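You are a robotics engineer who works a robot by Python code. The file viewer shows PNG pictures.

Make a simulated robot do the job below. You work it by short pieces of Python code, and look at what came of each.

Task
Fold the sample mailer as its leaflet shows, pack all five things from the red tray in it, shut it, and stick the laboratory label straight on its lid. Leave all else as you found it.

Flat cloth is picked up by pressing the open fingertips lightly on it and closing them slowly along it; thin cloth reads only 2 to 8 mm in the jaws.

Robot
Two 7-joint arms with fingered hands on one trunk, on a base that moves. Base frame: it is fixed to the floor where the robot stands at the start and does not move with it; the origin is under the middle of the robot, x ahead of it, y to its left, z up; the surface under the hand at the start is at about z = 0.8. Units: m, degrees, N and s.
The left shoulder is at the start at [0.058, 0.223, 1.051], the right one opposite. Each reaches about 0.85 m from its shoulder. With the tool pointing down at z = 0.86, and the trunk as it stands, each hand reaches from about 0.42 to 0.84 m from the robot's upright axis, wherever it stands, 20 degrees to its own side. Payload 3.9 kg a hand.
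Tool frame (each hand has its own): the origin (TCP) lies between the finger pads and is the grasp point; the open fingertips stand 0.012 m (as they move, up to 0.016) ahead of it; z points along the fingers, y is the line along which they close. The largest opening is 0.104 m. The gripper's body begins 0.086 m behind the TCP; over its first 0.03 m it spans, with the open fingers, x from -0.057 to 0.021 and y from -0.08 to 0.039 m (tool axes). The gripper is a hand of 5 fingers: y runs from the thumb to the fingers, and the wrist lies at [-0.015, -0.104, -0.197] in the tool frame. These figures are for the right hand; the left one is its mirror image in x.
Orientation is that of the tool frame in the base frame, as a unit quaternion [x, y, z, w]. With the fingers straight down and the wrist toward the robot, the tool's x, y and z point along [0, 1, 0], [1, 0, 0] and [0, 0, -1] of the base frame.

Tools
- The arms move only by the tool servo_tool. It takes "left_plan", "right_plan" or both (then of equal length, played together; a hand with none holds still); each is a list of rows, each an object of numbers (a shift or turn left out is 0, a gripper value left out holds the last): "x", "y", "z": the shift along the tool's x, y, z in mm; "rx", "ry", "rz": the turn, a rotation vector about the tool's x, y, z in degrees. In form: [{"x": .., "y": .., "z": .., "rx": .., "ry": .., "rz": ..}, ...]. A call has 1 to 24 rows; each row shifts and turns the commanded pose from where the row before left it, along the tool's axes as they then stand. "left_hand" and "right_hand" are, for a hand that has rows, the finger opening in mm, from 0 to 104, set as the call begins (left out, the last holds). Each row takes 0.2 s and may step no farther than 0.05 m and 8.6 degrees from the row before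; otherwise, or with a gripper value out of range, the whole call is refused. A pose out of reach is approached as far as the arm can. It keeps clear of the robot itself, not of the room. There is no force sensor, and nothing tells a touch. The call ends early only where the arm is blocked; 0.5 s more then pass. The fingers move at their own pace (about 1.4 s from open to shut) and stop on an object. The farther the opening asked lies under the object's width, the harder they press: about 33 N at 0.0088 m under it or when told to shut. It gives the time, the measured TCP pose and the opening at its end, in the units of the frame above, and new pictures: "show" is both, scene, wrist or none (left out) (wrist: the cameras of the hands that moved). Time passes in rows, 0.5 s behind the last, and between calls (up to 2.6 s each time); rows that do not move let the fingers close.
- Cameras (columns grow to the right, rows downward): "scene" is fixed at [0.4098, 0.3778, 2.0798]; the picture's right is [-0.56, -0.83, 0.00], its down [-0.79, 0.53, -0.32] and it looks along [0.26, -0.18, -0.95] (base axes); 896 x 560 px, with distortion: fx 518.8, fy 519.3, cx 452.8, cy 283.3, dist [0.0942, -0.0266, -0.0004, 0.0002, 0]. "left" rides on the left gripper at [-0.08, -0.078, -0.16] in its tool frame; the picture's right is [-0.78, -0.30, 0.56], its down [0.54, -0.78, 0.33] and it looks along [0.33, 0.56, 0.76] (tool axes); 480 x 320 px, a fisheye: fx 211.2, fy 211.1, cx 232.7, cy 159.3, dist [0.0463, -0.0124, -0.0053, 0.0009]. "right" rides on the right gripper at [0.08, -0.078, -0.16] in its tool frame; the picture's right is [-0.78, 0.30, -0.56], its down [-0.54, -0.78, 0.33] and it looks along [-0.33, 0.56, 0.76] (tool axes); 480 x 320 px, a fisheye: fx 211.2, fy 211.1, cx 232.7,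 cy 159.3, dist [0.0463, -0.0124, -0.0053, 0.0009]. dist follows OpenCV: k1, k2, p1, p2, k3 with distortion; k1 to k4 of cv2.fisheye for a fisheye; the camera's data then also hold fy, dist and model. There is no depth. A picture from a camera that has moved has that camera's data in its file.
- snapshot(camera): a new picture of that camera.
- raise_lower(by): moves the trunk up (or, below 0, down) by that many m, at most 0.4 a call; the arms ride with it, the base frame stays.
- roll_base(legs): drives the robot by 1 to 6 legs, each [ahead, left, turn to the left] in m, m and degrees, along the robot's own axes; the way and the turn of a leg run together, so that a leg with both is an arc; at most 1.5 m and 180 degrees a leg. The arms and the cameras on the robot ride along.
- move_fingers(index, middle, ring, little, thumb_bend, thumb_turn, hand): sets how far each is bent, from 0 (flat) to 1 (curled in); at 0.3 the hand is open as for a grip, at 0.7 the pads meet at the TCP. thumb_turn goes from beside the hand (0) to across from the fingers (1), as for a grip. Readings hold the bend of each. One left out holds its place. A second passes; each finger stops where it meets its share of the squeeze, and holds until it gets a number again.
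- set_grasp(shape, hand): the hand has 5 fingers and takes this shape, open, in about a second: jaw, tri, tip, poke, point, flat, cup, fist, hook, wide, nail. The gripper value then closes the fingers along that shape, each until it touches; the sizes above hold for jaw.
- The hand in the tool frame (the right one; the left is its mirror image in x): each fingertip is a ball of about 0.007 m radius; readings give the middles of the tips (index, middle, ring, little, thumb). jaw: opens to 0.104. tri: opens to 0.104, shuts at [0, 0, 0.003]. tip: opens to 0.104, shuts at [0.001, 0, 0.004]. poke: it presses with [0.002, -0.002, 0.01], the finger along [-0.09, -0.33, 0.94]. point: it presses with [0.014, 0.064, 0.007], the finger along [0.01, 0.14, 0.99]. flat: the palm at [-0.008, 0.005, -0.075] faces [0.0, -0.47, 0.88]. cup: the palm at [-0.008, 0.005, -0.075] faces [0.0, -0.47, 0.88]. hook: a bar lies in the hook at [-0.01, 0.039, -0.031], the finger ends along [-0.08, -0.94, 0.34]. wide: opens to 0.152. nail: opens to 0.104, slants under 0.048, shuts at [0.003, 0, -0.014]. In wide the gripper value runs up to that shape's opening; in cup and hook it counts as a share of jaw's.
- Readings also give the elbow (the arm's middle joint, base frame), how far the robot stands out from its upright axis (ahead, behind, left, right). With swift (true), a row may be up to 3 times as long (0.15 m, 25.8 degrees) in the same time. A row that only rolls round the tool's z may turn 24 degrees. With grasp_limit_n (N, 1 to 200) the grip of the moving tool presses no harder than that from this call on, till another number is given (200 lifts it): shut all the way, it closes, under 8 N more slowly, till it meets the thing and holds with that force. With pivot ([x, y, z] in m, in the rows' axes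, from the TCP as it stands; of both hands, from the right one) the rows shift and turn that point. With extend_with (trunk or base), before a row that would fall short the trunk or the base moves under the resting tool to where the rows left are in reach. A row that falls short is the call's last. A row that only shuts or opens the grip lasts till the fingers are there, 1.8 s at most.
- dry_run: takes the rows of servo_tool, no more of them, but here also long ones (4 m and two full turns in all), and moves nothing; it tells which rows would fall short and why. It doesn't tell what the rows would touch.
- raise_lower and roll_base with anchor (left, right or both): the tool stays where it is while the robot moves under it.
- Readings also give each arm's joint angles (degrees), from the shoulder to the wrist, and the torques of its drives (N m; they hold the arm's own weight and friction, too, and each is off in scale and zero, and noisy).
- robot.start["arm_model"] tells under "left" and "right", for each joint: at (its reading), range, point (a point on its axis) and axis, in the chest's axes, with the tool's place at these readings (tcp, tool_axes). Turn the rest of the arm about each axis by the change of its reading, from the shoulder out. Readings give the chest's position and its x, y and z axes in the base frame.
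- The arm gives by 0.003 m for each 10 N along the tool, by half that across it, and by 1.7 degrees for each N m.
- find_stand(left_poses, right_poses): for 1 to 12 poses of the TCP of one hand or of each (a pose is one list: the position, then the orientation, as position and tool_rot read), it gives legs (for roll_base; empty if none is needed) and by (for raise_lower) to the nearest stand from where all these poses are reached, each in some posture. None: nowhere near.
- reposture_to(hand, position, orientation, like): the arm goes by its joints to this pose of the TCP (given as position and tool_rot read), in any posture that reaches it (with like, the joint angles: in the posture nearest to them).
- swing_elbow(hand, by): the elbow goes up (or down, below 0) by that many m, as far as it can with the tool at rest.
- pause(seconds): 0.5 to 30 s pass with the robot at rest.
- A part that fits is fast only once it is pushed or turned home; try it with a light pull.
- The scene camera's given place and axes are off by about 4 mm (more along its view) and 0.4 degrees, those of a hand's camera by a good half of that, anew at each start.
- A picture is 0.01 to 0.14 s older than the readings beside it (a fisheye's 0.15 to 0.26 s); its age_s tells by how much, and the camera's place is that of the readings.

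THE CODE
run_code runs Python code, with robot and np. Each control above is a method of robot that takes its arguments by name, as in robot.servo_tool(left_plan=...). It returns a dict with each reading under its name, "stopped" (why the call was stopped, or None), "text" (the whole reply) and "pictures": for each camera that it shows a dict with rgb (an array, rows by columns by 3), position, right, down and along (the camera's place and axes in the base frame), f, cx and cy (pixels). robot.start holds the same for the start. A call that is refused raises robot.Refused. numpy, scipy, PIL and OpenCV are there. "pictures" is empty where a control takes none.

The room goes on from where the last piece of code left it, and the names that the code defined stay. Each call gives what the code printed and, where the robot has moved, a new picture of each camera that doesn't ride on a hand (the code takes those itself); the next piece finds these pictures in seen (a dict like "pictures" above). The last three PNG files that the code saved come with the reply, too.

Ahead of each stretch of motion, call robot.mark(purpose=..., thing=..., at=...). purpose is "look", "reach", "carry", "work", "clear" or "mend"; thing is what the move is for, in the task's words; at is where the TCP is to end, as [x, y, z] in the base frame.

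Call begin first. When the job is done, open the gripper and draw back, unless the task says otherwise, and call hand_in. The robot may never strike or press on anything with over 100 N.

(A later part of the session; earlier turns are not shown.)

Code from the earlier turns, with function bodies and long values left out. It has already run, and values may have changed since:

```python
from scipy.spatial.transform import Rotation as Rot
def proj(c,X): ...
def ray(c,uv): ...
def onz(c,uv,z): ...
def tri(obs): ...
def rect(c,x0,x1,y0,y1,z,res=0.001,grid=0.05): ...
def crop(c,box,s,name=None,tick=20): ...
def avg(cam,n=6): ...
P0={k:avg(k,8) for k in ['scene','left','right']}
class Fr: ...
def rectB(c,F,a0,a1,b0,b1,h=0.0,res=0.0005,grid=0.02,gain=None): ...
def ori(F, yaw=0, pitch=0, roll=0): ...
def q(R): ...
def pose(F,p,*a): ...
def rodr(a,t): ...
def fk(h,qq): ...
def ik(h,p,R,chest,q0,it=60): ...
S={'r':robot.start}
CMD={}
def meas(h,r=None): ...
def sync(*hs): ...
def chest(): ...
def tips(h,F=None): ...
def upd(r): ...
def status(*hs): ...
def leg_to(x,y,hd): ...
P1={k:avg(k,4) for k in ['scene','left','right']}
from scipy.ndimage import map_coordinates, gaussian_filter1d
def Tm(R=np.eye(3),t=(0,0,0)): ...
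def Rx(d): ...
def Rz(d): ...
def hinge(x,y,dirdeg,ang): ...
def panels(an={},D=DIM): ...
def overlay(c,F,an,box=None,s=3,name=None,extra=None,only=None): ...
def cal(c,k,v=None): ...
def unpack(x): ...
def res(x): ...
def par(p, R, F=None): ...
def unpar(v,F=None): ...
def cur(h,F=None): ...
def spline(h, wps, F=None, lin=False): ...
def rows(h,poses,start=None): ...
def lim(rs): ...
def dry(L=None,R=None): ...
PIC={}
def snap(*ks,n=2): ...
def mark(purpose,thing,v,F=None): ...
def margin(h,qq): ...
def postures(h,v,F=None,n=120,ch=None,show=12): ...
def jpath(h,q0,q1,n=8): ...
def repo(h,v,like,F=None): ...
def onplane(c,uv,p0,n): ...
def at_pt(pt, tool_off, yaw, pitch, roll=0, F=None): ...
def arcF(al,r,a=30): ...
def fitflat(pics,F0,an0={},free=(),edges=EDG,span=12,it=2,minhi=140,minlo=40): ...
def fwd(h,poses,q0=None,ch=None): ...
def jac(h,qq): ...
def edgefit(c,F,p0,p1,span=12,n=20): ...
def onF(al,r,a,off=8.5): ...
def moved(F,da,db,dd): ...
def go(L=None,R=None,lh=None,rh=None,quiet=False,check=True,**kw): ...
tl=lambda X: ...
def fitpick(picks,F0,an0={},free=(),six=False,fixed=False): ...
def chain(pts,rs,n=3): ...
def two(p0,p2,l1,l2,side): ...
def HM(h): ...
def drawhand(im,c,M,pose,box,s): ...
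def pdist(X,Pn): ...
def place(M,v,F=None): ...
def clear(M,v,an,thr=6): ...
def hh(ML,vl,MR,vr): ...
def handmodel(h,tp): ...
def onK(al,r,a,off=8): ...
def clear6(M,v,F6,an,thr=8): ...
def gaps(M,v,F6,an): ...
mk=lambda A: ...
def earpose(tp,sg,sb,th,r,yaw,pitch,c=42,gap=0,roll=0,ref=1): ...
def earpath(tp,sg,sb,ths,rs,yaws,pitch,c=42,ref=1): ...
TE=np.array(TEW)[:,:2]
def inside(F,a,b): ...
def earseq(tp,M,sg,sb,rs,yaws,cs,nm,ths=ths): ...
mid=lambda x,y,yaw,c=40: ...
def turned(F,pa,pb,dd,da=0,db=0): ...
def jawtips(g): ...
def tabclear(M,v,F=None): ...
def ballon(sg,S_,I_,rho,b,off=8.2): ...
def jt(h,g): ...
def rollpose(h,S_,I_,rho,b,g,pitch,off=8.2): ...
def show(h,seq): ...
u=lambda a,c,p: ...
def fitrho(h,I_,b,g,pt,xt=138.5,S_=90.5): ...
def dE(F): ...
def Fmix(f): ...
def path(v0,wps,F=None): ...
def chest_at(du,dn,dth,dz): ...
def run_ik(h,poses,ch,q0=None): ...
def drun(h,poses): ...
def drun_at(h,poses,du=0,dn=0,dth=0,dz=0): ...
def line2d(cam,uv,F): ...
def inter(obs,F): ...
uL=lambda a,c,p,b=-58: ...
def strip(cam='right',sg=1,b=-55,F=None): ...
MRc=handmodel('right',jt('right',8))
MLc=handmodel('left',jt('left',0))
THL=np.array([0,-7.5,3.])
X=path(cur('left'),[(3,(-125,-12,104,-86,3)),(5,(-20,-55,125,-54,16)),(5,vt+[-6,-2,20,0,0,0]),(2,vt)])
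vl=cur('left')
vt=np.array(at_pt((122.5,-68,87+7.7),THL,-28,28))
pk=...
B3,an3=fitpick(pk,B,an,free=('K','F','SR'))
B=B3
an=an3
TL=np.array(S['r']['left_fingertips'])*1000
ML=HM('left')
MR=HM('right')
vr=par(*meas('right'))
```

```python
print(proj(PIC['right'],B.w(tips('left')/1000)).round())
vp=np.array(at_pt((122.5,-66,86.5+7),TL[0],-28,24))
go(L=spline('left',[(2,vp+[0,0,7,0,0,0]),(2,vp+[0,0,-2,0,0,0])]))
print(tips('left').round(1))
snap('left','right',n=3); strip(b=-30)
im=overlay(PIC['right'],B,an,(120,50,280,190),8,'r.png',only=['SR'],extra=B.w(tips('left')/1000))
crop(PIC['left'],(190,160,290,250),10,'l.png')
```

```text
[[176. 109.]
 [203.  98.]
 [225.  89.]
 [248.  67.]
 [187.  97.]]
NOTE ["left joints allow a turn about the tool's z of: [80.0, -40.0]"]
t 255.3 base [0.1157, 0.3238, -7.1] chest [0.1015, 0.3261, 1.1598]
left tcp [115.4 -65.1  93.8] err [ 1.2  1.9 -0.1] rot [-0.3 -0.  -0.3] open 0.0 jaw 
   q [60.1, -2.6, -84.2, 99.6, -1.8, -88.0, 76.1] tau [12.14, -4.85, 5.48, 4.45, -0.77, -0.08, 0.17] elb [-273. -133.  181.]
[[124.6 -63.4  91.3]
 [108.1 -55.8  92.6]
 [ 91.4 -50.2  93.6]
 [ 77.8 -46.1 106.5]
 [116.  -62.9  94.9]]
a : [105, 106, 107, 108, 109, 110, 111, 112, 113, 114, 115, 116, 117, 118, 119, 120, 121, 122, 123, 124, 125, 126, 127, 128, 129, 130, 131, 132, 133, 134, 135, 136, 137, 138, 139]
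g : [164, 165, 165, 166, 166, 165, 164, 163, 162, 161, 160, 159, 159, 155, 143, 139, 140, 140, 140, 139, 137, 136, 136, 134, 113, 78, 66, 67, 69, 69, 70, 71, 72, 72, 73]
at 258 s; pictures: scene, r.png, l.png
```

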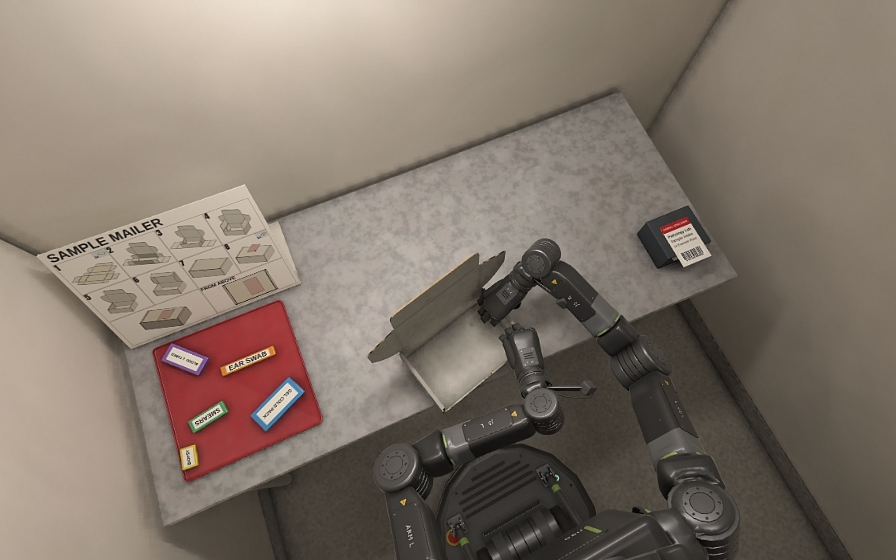

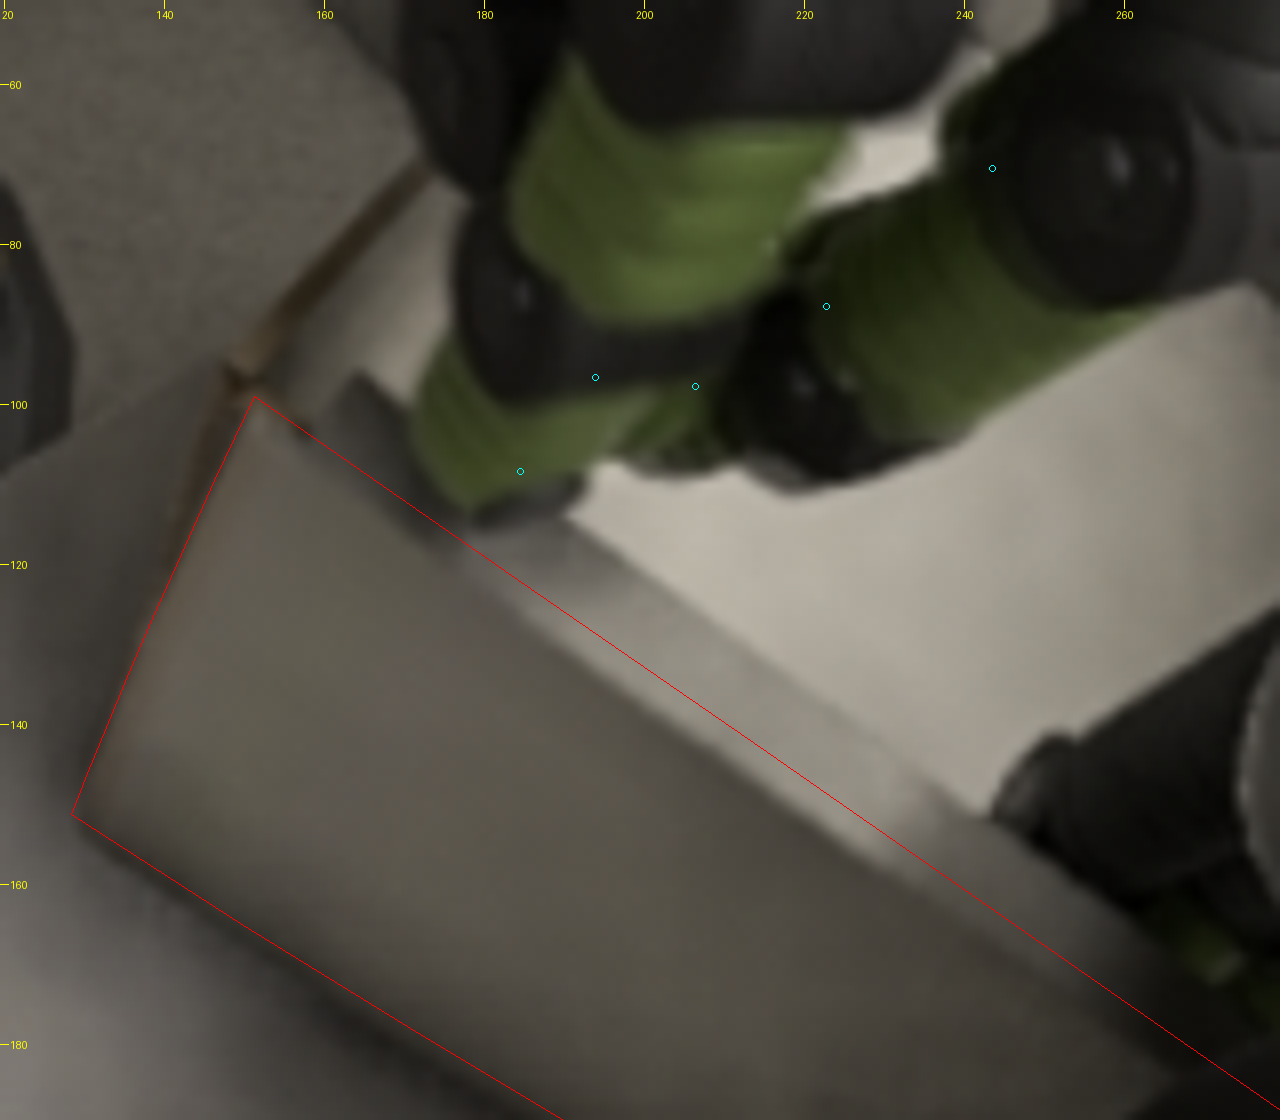

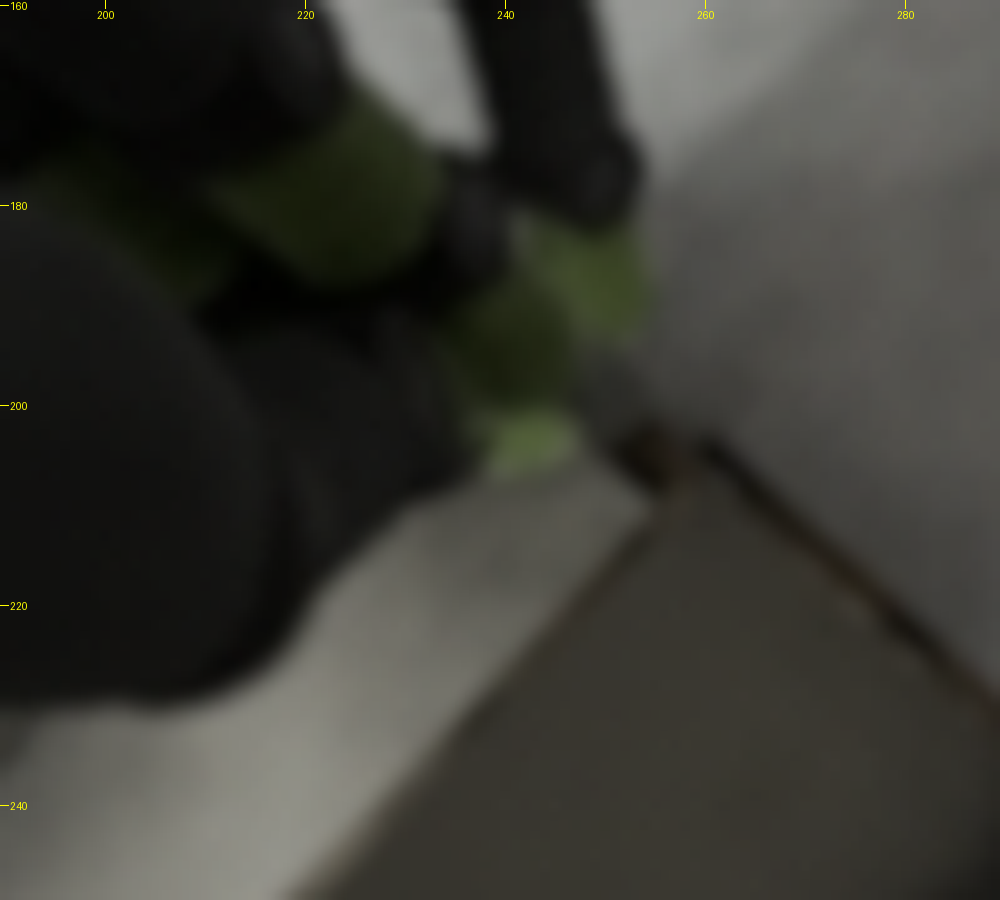

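```python
v=cur('left')
go(L=spline('left',[(4,v+[-1.5,0,-20,0,0,0]),(2,v+[-1.5,0,-20,0,0,0])]))
print(tips('left').round(1),S['r']['left_bend'])
snap('right',n=3); strip(b=-30); RA=PIC['right']
go(R=spline('right',[(3,cur('right')+[1,0,4,0,0,0])]),rh=12); status('left')
print(tips('left').round(1),tips('right').round(1))
snap('left','right',n=3); strip(b=-30)
crop(RA,(120,50,280,190),7,'s.png'); crop(PIC['right'],(120,50,280,190),7,'r.png')
```

```text
NOTE ["left joints allow a turn about the tool's z of: [80.0, -40.0]"]
t 262.0 base [0.1158, 0.3238, -7.1] chest [0.0995, 0.3273, 1.1603]
left tcp [113.8 -66.4  91.1] err [ 1.1  0.6 17.2] rot [-1.7 -0.5 -0.5] open 0.0 jaw 
   q [62.6, -1.9, -87.7, 99.8, -1.5, -87.3, 80.6] tau [-1.62, -1.85, -5.37, -0.38, 5.15, 0.04, -0.29] elb [-274. -125.  193.]
[[122.9 -68.4  87.8]
 [105.4 -58.7  88.7]
 [ 89.8 -51.4  90.6]
 [ 76.  -47.6 103.3]
 [117.6 -58.6  98.5]] [0.71, 0.71, 0.71, 0.71, 0.74, 1.0]
a : [105, 106, 107, 108, 109, 110, 111, 112, 113, 114, 115, 116, 117, 118, 119, 120, 121, 122, 123, 124, 125, 126, 127, 128, 129, 130, 131, 132, 133, 134, 135, 136, 137, 138, 139]
g : [163, 164, 164, 163, 163, 162, 161, 160, 159, 158, 157, 155, 154, 153, 152, 150, 145, 141, 140, 140, 140, 141, 141, 141, 141, 129, 105, 90, 76, 68, 69, 70, 71, 72, 73]
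NOTE ["right joints allow a turn about the tool's z of: [80.0, -200.0]"]
t 265.1 base [0.1157, 0.3239, -7.1] chest [0.0997, 0.3269, 1.1602]
right tcp [127.9  13.5  27.9] err [-1.5 -0.1  0.9] rot [-0.1 -0.2 -0.1] open 0.0142 jaw 
   q [54.2, 24.4, -35.1, 64.5, -100.7, 95.4, 101.5] tau [16.4, 1.86, 4.6, 3.6, 0.8, 0.69, 0.33] elb [ 248. -274.  180.]
t 265.1 base [0.1157, 0.3239, -7.1] chest [0.0997, 0.3269, 1.1602]
left tcp [114.9 -68.5  91.1] err [ 2.3 -1.5 17.2] rot [-1.5 -1.1 -0.3] open 0.0 jaw 
   q [62.5, -2.0, -87.8, 99.9, -1.4, -87.0, 80.7] tau [0.26, 1.65, -4.17, -1.9, 4.3, -1.42, -0.54] elb [-273. -128.  194.]
[[122.3 -68.8  88.2]
 [106.6 -60.8  88.6]
 [ 91.  -53.4  90.4]
 [ 77.2 -49.3 103. ]
 [118.5 -57.  100.8]] [[115.3   6.9  24.9]
 [114.8  25.3  27.1]
 [113.8  41.4  30.1]
 [115.6  56.3  40.3]
 [135.4  13.4  27.6]]
a : [105, 106, 107, 108, 109, 110, 111, 112, 113, 114, 115, 116, 117, 118, 119, 120, 121, 122, 123, 124, 125, 126, 127, 128, 129, 130, 131, 132, 133, 134, 135, 136, 137, 138, 139]
g : [171, 171, 171, 171, 171, 172, 171, 170, 169, 167, 166, 164, 163, 162, 161, 160, 152, 143, 141, 137, 137, 137, 137, 138, 135, 116, 96, 87, 74, 70, 71, 72, 74, 75, 75]
at 268 s; pictures: scene, s.png, r.png
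```

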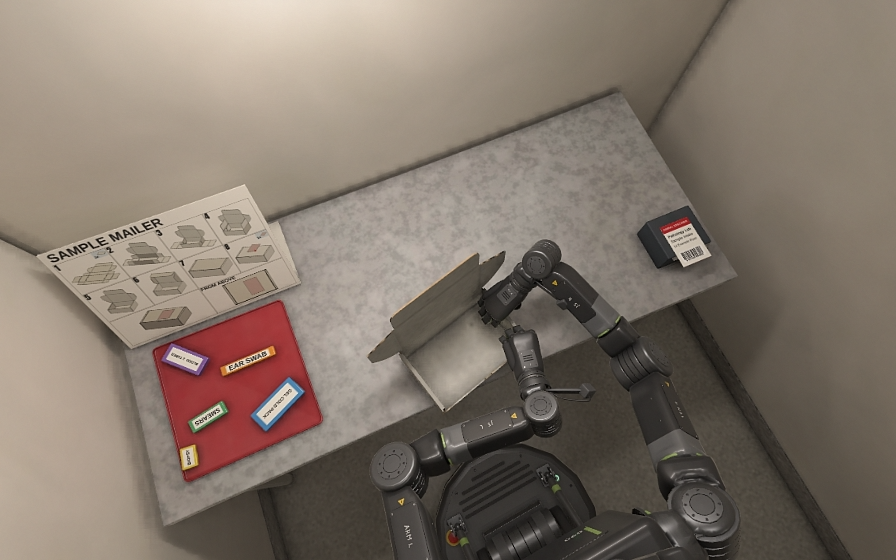

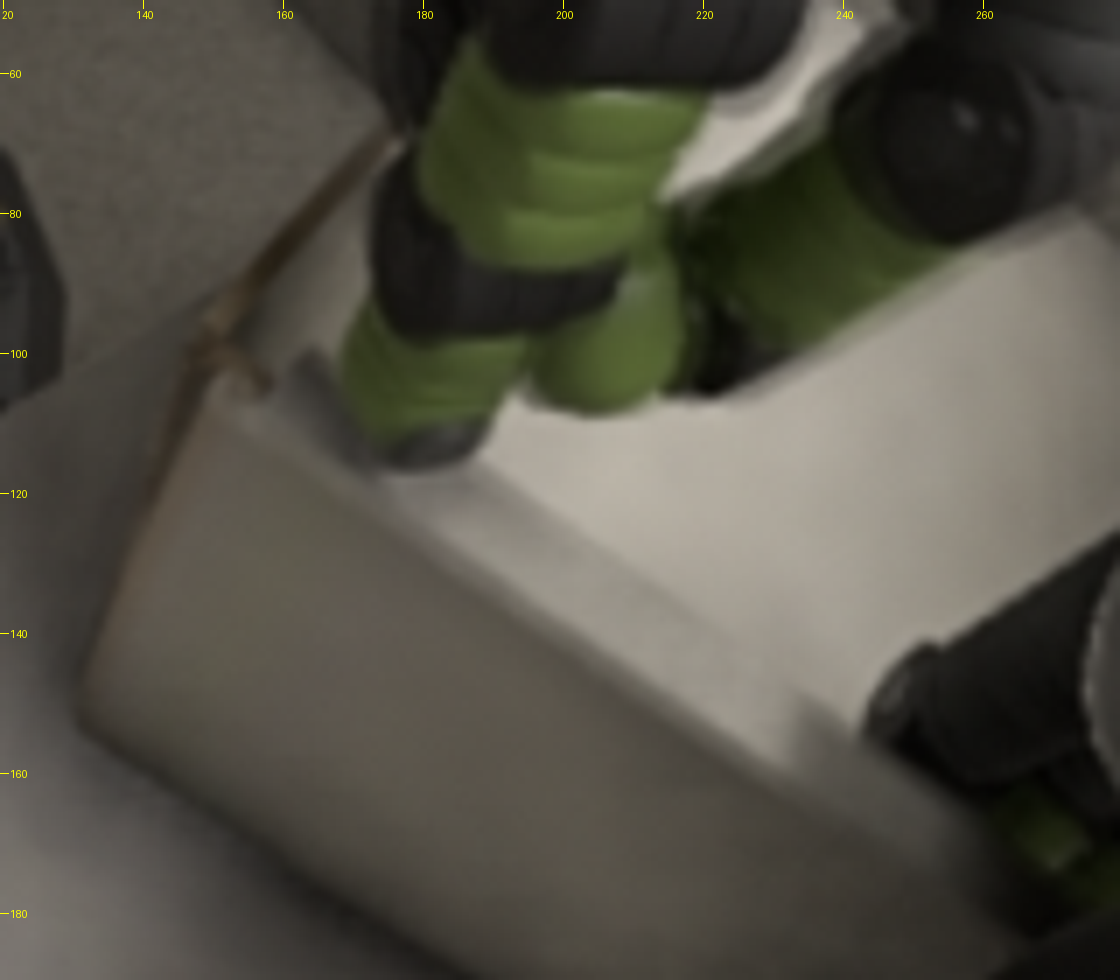

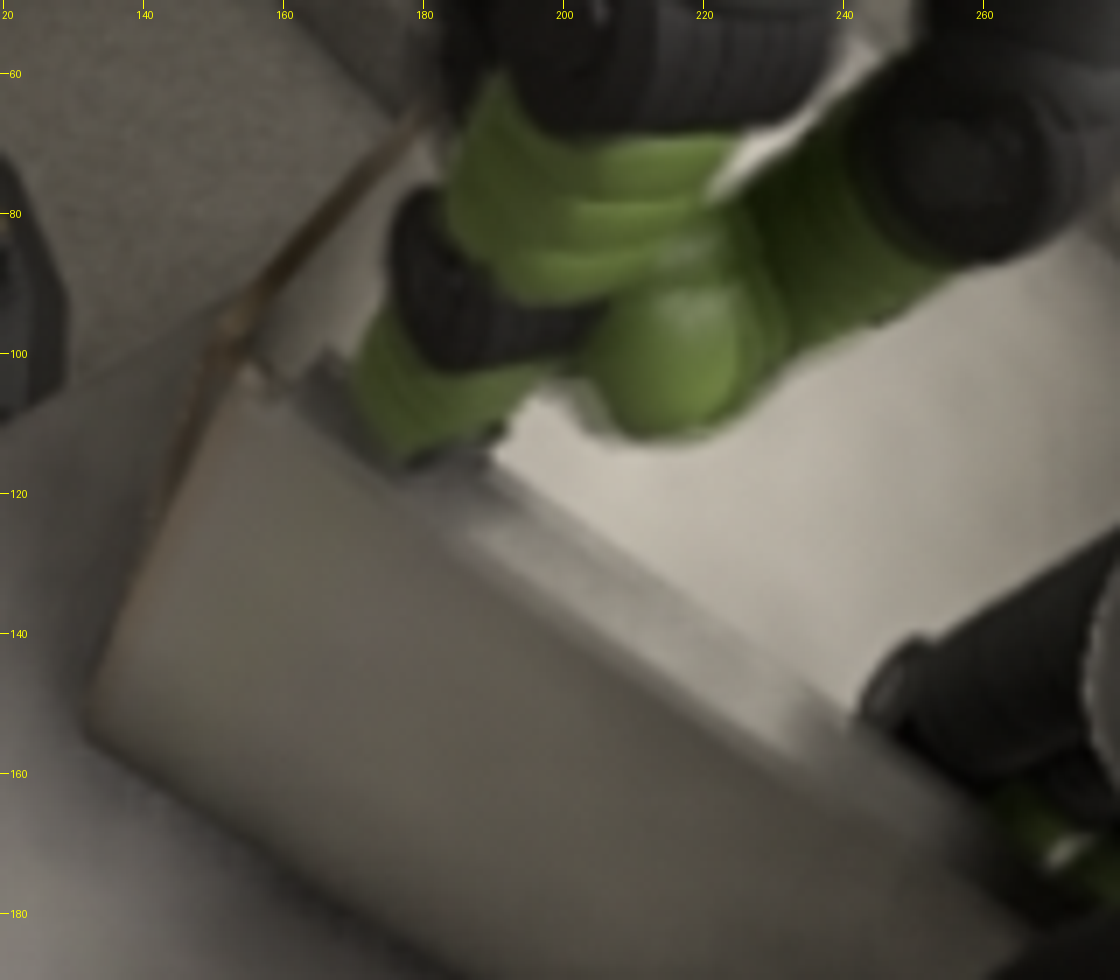

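```python
v=cur('left'); vr=cur('right')
PL=spline('left',[(2,v),(3,v+[-3,0,42,0,0,0]),(4,(10,-55,135,-55,18,0))])
PR=spline('right',[(2,(125,vr[1],29,90,0,0))])
mark('clear','top of the right side wall',(10,-55,135))
go(L=PL,R=PR,rh=36)
print(tips('right').round(1))
snap('scene','left','right',n=1); strip(b=-30)
crop(PIC['left'],(140,0,360,200),5,'l.png'); crop(PIC['scene'],(350,235,575,425),5,'s.png');crop(PIC['right'],(120,20,340,200),5,'r.png')
```

```text
Traceback (most recent call last):
  File "code130", line 6, in <module>
    go(L=PL,R=PR,rh=36)
    ~~^^^^^^^^^^^^^^^^^
  File "code39", line 7, in go
    pl[h]=list(ps)+[ps[-1]]*(n-len(ps)); a,b=lim(rows(h,pl[h])); assert a<=50 and b<=8.6,(h,a,b)
                                                                        ^^^^^^^^^^^^^^^^
AssertionError: ('left', np.float64(37.2), np.float64(10.4))
at 268 s; pictures: none, as the robot has not moved
```

```python
_go=go
def midp(a,b): return ((a[0]+b[0])/2, a[1]@Rot.from_rotvec(Rot.from_matrix(a[1].T@b[1]).as_rotvec()/2).as_matrix())
def go(L=None,R=None,**kw):
    n=max(len(L or []),len(R or [])); pl={h:[CMD[h]]+list(ps)+[ps[-1]]*(n-len(ps)) for h,ps in (('left',L),('right',R)) if ps}
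    i=1
    while i<len(next(iter(pl.values()))):
        bad=any(np.linalg.norm(p[i][0]-p[i-1][0])>.0495 or np.degrees(Rot.from_matrix(p[i-1][1].T@p[i][1]).magnitude())>8.5 for p in pl.values())
        if bad:
            for p in pl.values(): p.insert(i,midp(p[i-1],p[i]))
        else: i+=1
    return _go(L=pl['left'][1:] if 'left' in pl else None,R=pl['right'][1:] if 'right' in pl else None,**kw)
PL=spline('left',[(2,v),(3,v+[-3,0,42,-3,0,0]),(4,(10,-55,135,-53,19,0))])
go(L=PL,R=PR,rh=36)
print(tips('right').round(1))
snap('scene','left','right',n=1); strip(b=-30)
crop(PIC['left'],(140,0,360,200),5,'l.png'); crop(PIC['scene'],(350,235,575,425),5,'s.png');crop(PIC['right'],(120,20,340,200),5,'r.png')
```

```text
NOTE ["left joints allow a turn about the tool's z of: [220.0, -60.0]", "right joints allow a turn about the tool's z of: [80.0, -170.0]"]
t 273.5 base [0.1157, 0.3238, -7.1] chest [0.1025, 0.328, 1.1585]
left tcp [ 11.  -54.1 134.1] err [ 1.   0.9 -0.9] rot [-0.2 -0.1 -0.1] open 0.0 jaw 
   q [70.3, 26.1, -80.2, 120.2, 27.3, -64.1, 57.0] tau [12.91, -1.98, 6.89, 3.4, -0.71, 0.41, 0.18] elb [-424.  -96.  241.]
right tcp [122.8  12.2  30.1] err [-2.2 -1.4  1.1] rot [-0.1 -0.  -0.1] open 0.0373 jaw 
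   q [53.9, 24.4, -35.2, 66.3, -100.5, 95.7, 102.7] tau [18.08, 2.07, 5.56, 3.73, 0.74, -0.25, 0.13] elb [ 248. -274.  179.]
[[ 98.2   6.4  26. ]
 [ 97.   23.4  26. ]
 [ 96.4  40.1  30.5]
 [ 95.3  54.1  42.9]
 [148.5  11.6  26.7]]
a : [105, 106, 107, 108, 109, 110, 111, 112, 113, 114, 115, 116, 117, 118, 119, 120, 121, 122, 123, 124, 125, 126, 127, 128, 129, 130, 131, 132, 133, 134, 135, 136, 137, 138, 139]
g : [156, 155, 154, 153, 152, 150, 148, 145, 143, 141, 137, 133, 128, 125, 124, 133, 144, 147, 147, 145, 144, 143, 143, 129, 82, 63, 66, 67, 69, 70, 71, 72, 73, 73, 73]
at 274 s; pictures: scene, l.png, s.png, r.png
```

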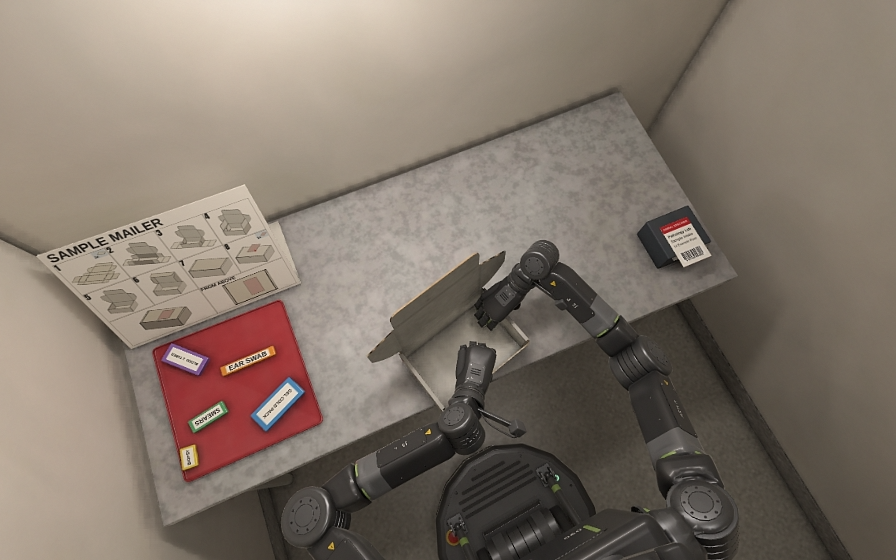

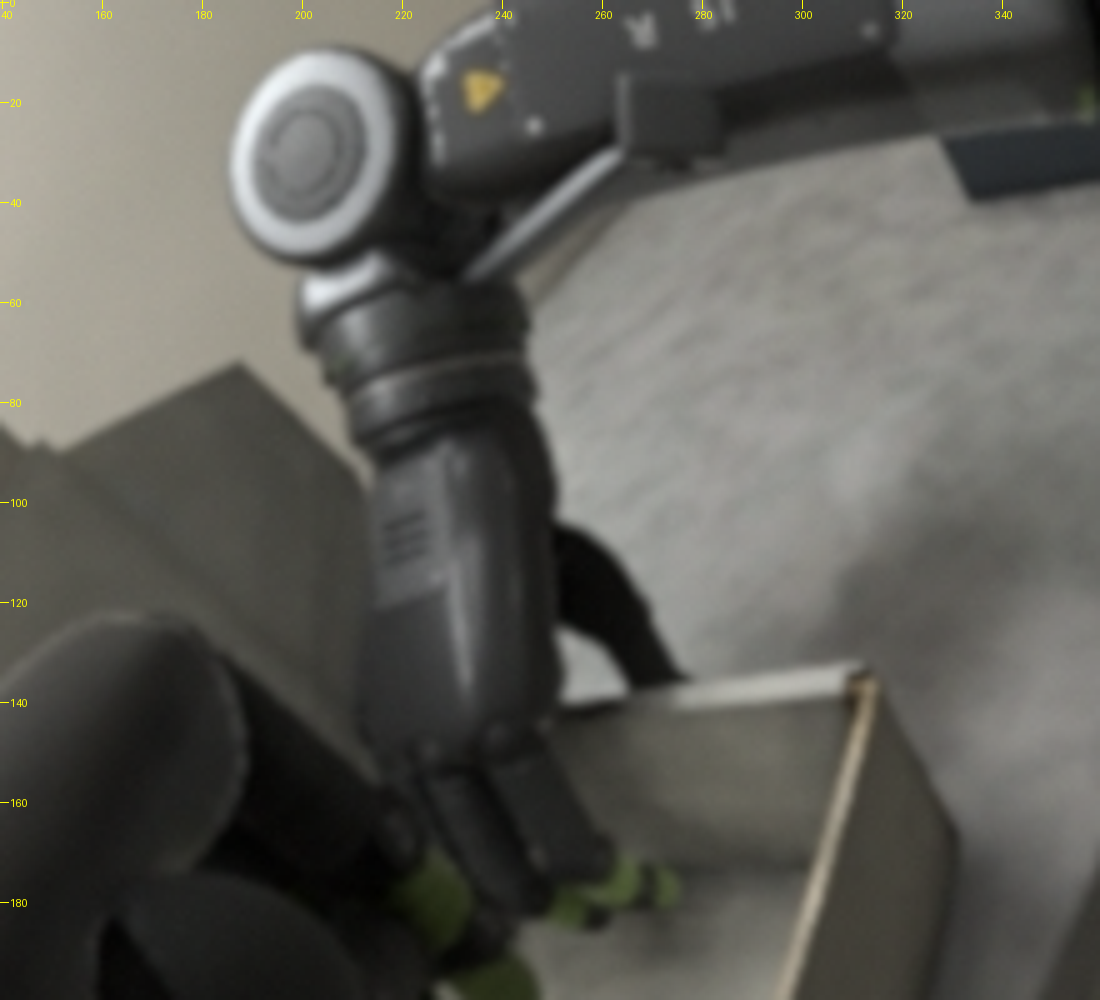

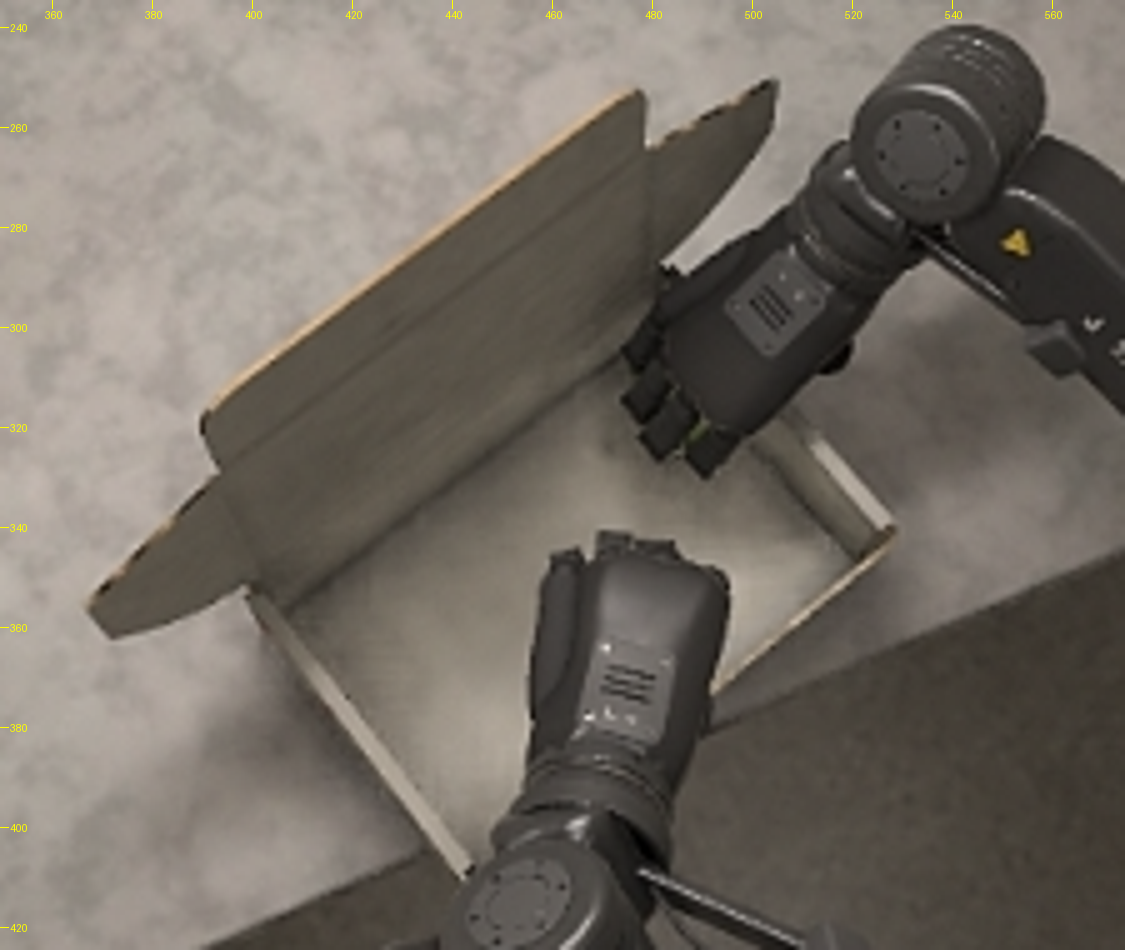

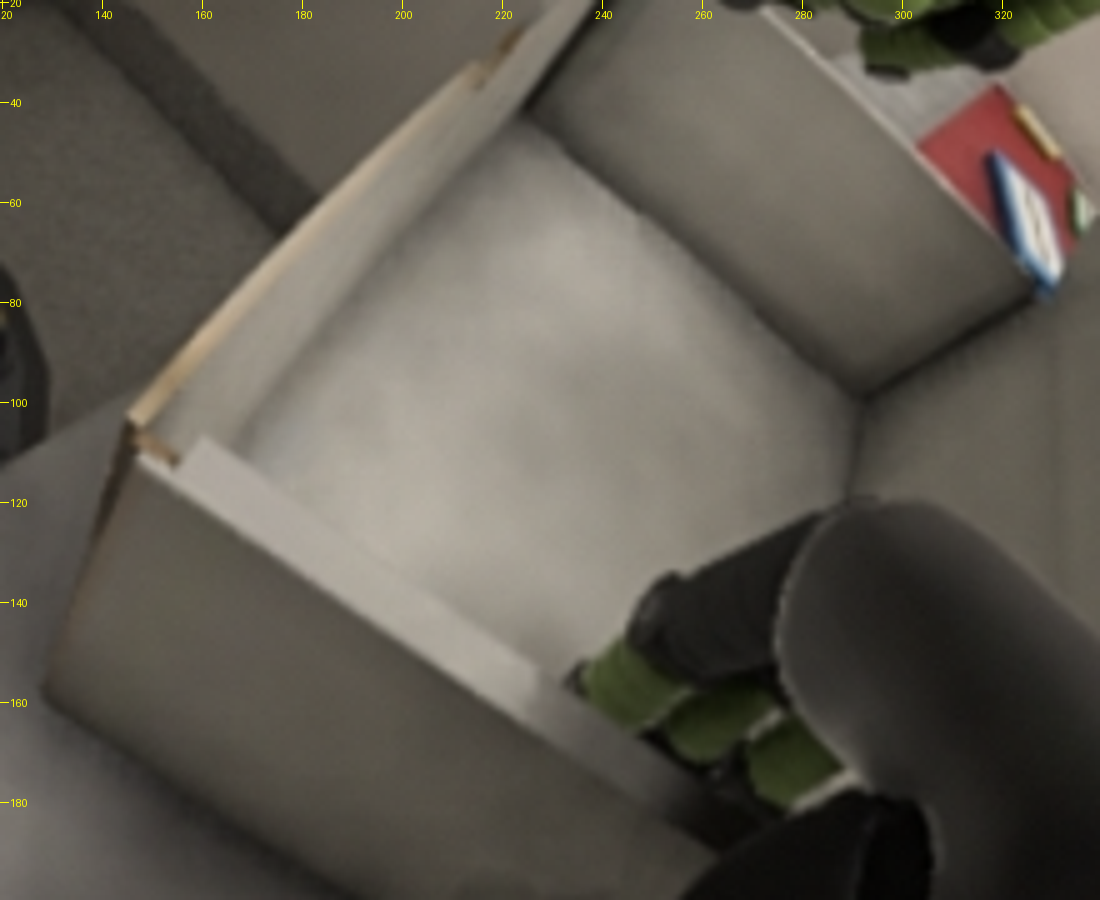

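```python
snap('scene','left','right',n=3)
def prof(cam,sg,b,c_=2.,F=None,rng_=(95,135)):
    F=F or B; c=PIC[cam]; G=c['rgb'].astype(float).mean(2); aa=np.arange(*rng_,1.); pr=0
    for bb in np.arange(b-8,b+8.1,2):
        uv=proj(c,F.w(np.c_[sg*aa,np.full(len(aa),bb),np.full(len(aa),c_)]/1000)); pr=pr+map_coordinates(G,uv[:,::-1].T,order=3)
    print(cam,sg,b,dict(zip(aa[::2].astype(int).tolist(),(pr/9)[::2].round().astype(int).tolist())))
prof('left',1,-42); prof('scene',1,-42); prof('scene',1,-62); prof('right',-1,-42); prof('right',-1,0); prof('right',-1,42)
overlay(PIC['left'],B,an,(220,120,350,210),9,'l.png',only=['IR','SR'])
overlay(PIC['right'],B,an,(200,0,340,110),8,'r.png',only=['IL','SL'])
```

```text
left 1 -42 {95: 68, 97: 68, 99: 70, 101: 70, 103: 71, 105: 72, 107: 72, 109: 71, 111: 71, 113: 70, 115: 70, 117: 69, 119: 69, 121: 69, 123: 69, 125: 69, 127: 69, 129: 69, 131: 69, 133: 69}
scene 1 -42 {95: 120, 97: 116, 99: 111, 101: 105, 103: 99, 105: 92, 107: 87, 109: 84, 111: 83, 113: 81, 115: 75, 117: 55, 119: 54, 121: 68, 123: 74, 125: 82, 127: 87, 129: 91, 131: 97, 133: 101}
scene 1 -62 {95: 139, 97: 137, 99: 134, 101: 130, 103: 125, 105: 119, 107: 113, 109: 108, 111: 106, 113: 103, 115: 100, 117: 80, 119: 59, 121: 67, 123: 73, 125: 77, 127: 84, 129: 87, 131: 89, 133: 92}
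right -1 -42 {95: 155, 97: 152, 99: 150, 101: 148, 103: 146, 105: 144, 107: 142, 109: 140, 111: 138, 113: 137, 115: 137, 117: 137, 119: 136, 121: 128, 123: 109, 125: 86, 127: 68, 129: 62, 131: 65, 133: 68}
right -1 0 {95: 148, 97: 147, 99: 146, 101: 145, 103: 144, 105: 140, 107: 137, 109: 133, 111: 129, 113: 126, 115: 123, 117: 120, 119: 118, 121: 114, 123: 107, 125: 96, 127: 83, 129: 72, 131: 68, 133: 70}
right -1 42 {95: 111, 97: 110, 99: 108, 101: 106, 103: 103, 105: 101, 107: 98, 109: 96, 111: 94, 113: 92, 115: 91, 117: 89, 119: 86, 121: 79, 123: 68, 125: 57, 127: 52, 129: 53, 131: 57, 133: 60}
at 274 s; pictures: l.png, r.png
```

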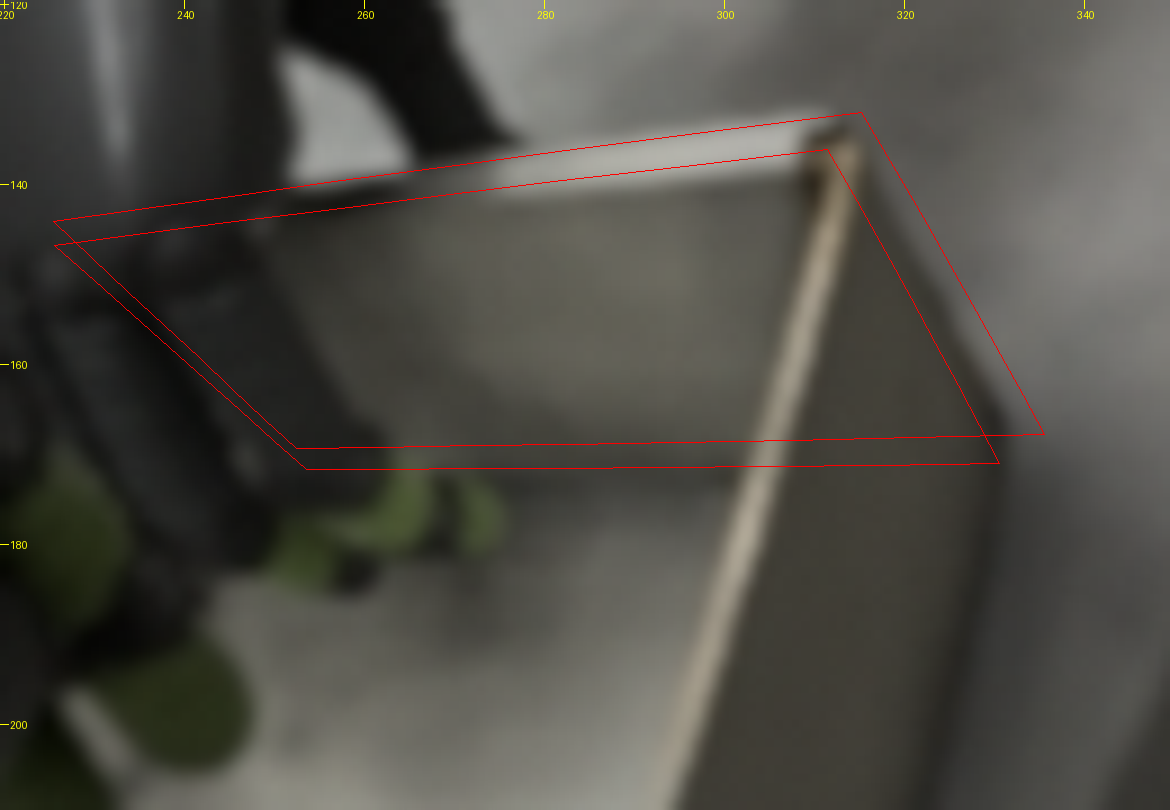

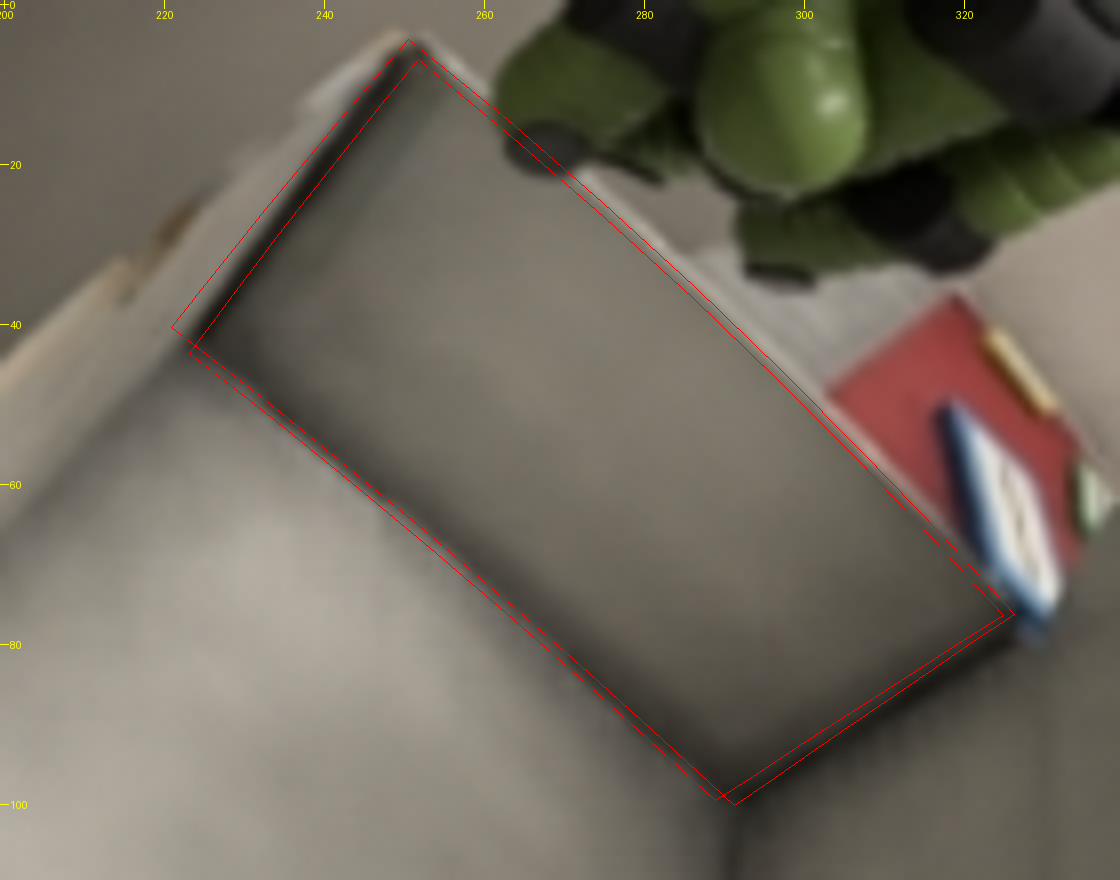

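```python
snap('scene',n=6)
E=Fr(TE[0][0],TE[0][1],-11.33,0.801)
print('box in E',(E.l(B.o)*1000).round(),'base',(E.l(np.r_[S['r']['robot x, y, heading'][:2],.8])*1000).round())
crop(PIC['scene'],(145,290,330,490),6,'s.png')
print(P0.keys(),P1.keys())
crop(cal(P0['left'],'left'),(0,0,480,320),2,'l.png')
crop(cal(P1['left'],'left'),(0,0,480,320),2,'r.png')
```

```text
box in E [549.  85.   0.] base [ 537. -403.   -1.]
dict_keys(['scene', 'left', 'right']) dict_keys(['scene', 'left', 'right'])
at 274 s; pictures: s.png, l.png, r.png
```

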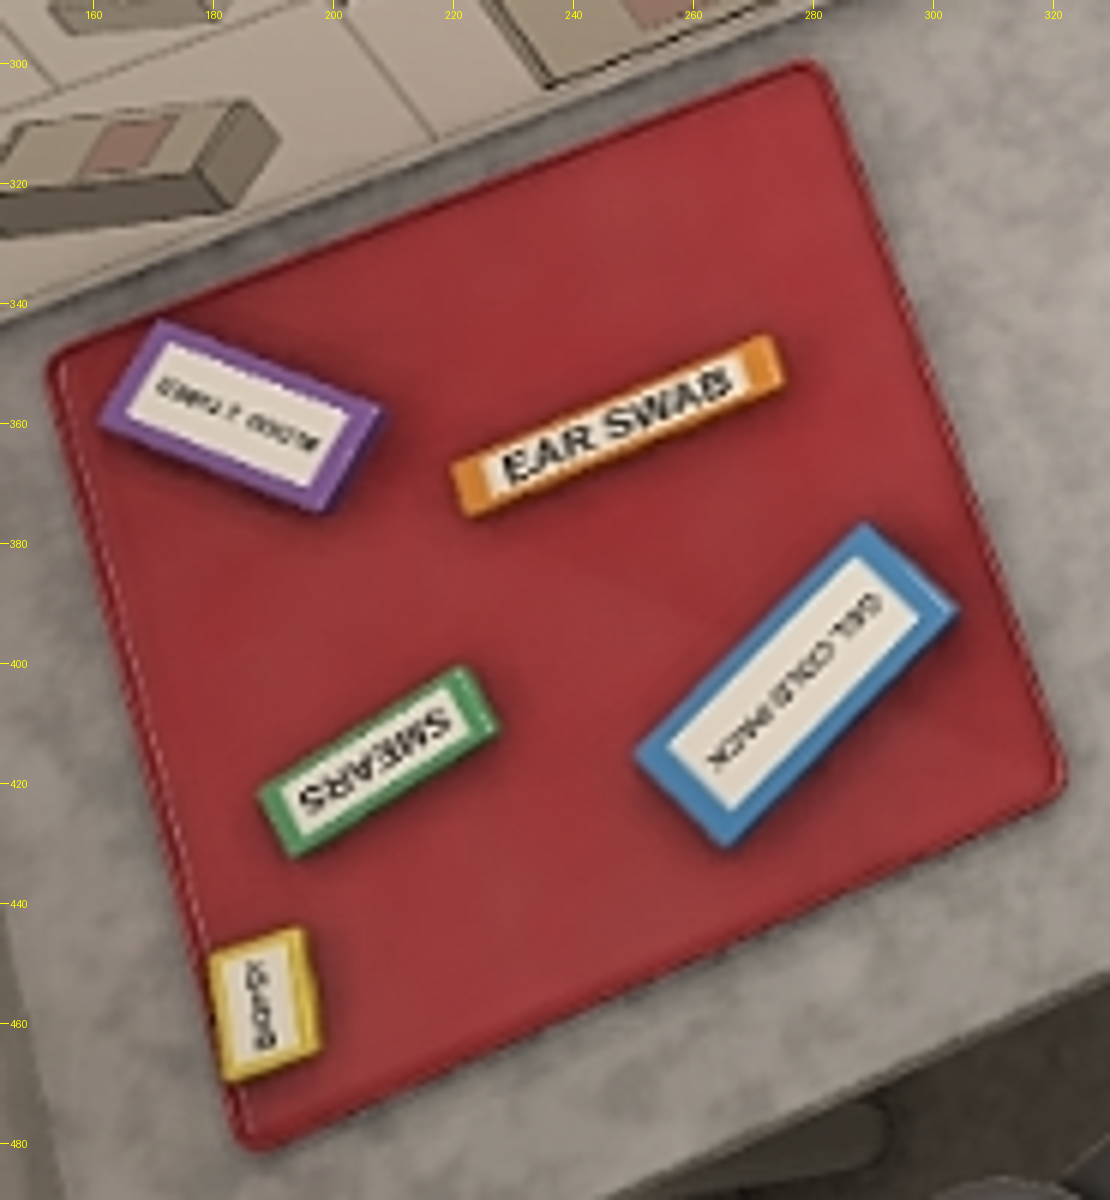

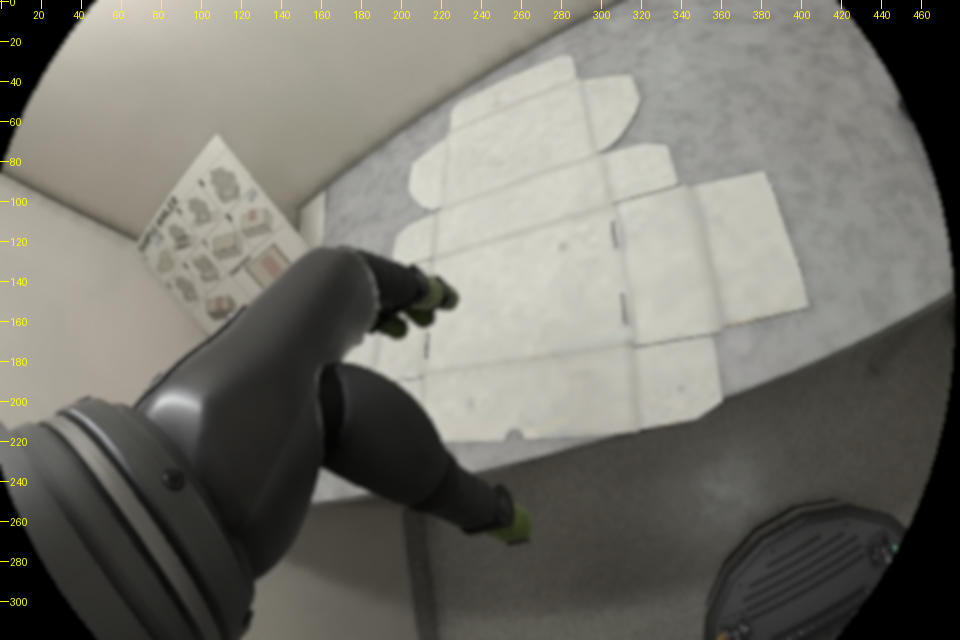

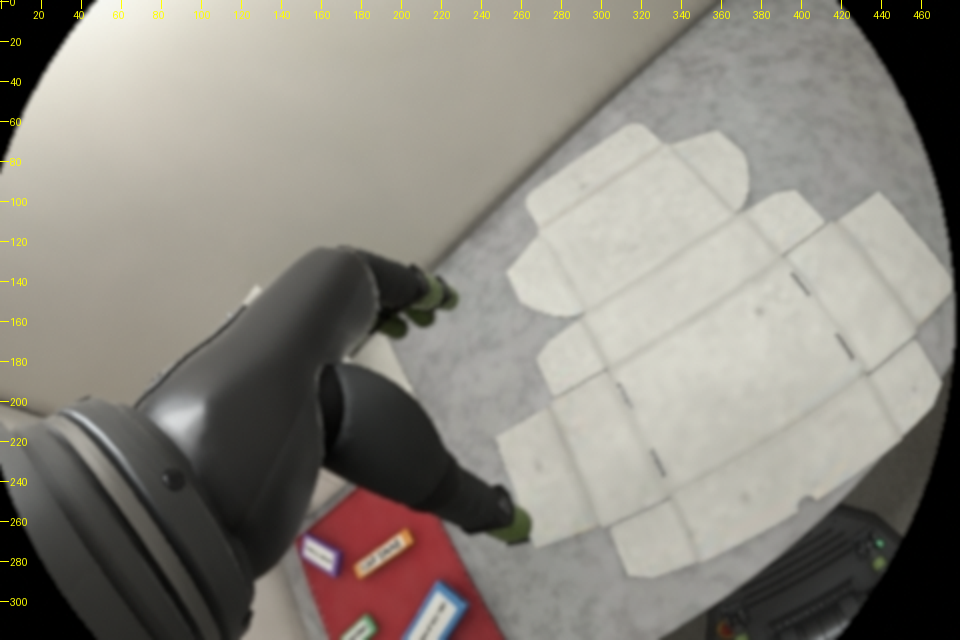

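```python
o=E.w(np.array([.480,.135,0])); Bt=Fr(o[0],o[1],-11.33,B.o[2])
vr=cur('right'); vr[0]=125; vr[2]=29
piv=np.array([0,0,0.])
fs=(1-np.cos(np.linspace(0,np.pi,10)[1:]))/2
PR=[unpar(vr)]*4+[unpar(vr,Fmix(f)) for f in fs]
print(cur('left',E).round(),par(*PR[-1],E).round())
PL=spline('left',[(5,(380,-10,140,-18,10,0)),(8,(190,0,125,15,3,0))],E)
ML=handmodel('left',jt('left',70))
for i,p in enumerate(PL): f=([0]*4+list(fs))[i]; print(par(*p,E).round(),clear6(ML,par(*p),Fmix(f),an,25))
fwd('left',PL); fwd('right',PR); drun('left',PL); drun('right',PR)
```

```text
[574.  35. 135. -37.  19.  -0.] [605. 149.  29.  90.   0.   0.]
[530.  22. 137. -33.  17.  -0.] []
[488.  10. 138. -30.  15.   0.] []
[449.  -0. 139. -26.  13.   0.] []
[412.  -7. 140. -22.  11.   0.] []
[380. -10. 140. -18.  10.   0.] []
[350. -10. 140. -14.   9.   0.] []
[322. -10. 139. -10.   8.   0.] []
[295.  -9. 138.  -6.   7.   0.] []
[269.  -9. 136.  -2.   6.   0.] []
[246.  -8. 134.   2.   5.   0.] []
[225.  -6. 131.   6.   4.   0.] []
[206.  -3. 128.  11.   3.   0.] []
[190.  -0. 125.  15.   3.   0.] []
[(0, 18), (0, 13), (0, 9), (0, 7), (0, 6), (0, 5), (0, 6), (0, 7), (0, 8), (0, 9), (0, 10), (0, 12), (0, 14)] [ 69.  76. -72. 130.  45. -73.  70.] elb [-651. -242.  322.]
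[(0, 19), (0, 19), (0, 19), (0, 19), (0, 20), (0, 20), (0, 22), (0, 23), (0, 25), (0, 27), (0, 28), (0, 29), (0, 29)] [  53.   20.  -36.   68. -108.   86.  120.] elb [ 222. -262.  168.]
['every row is in reach']
['every row is in reach']
at 274 s; pictures: scene
```

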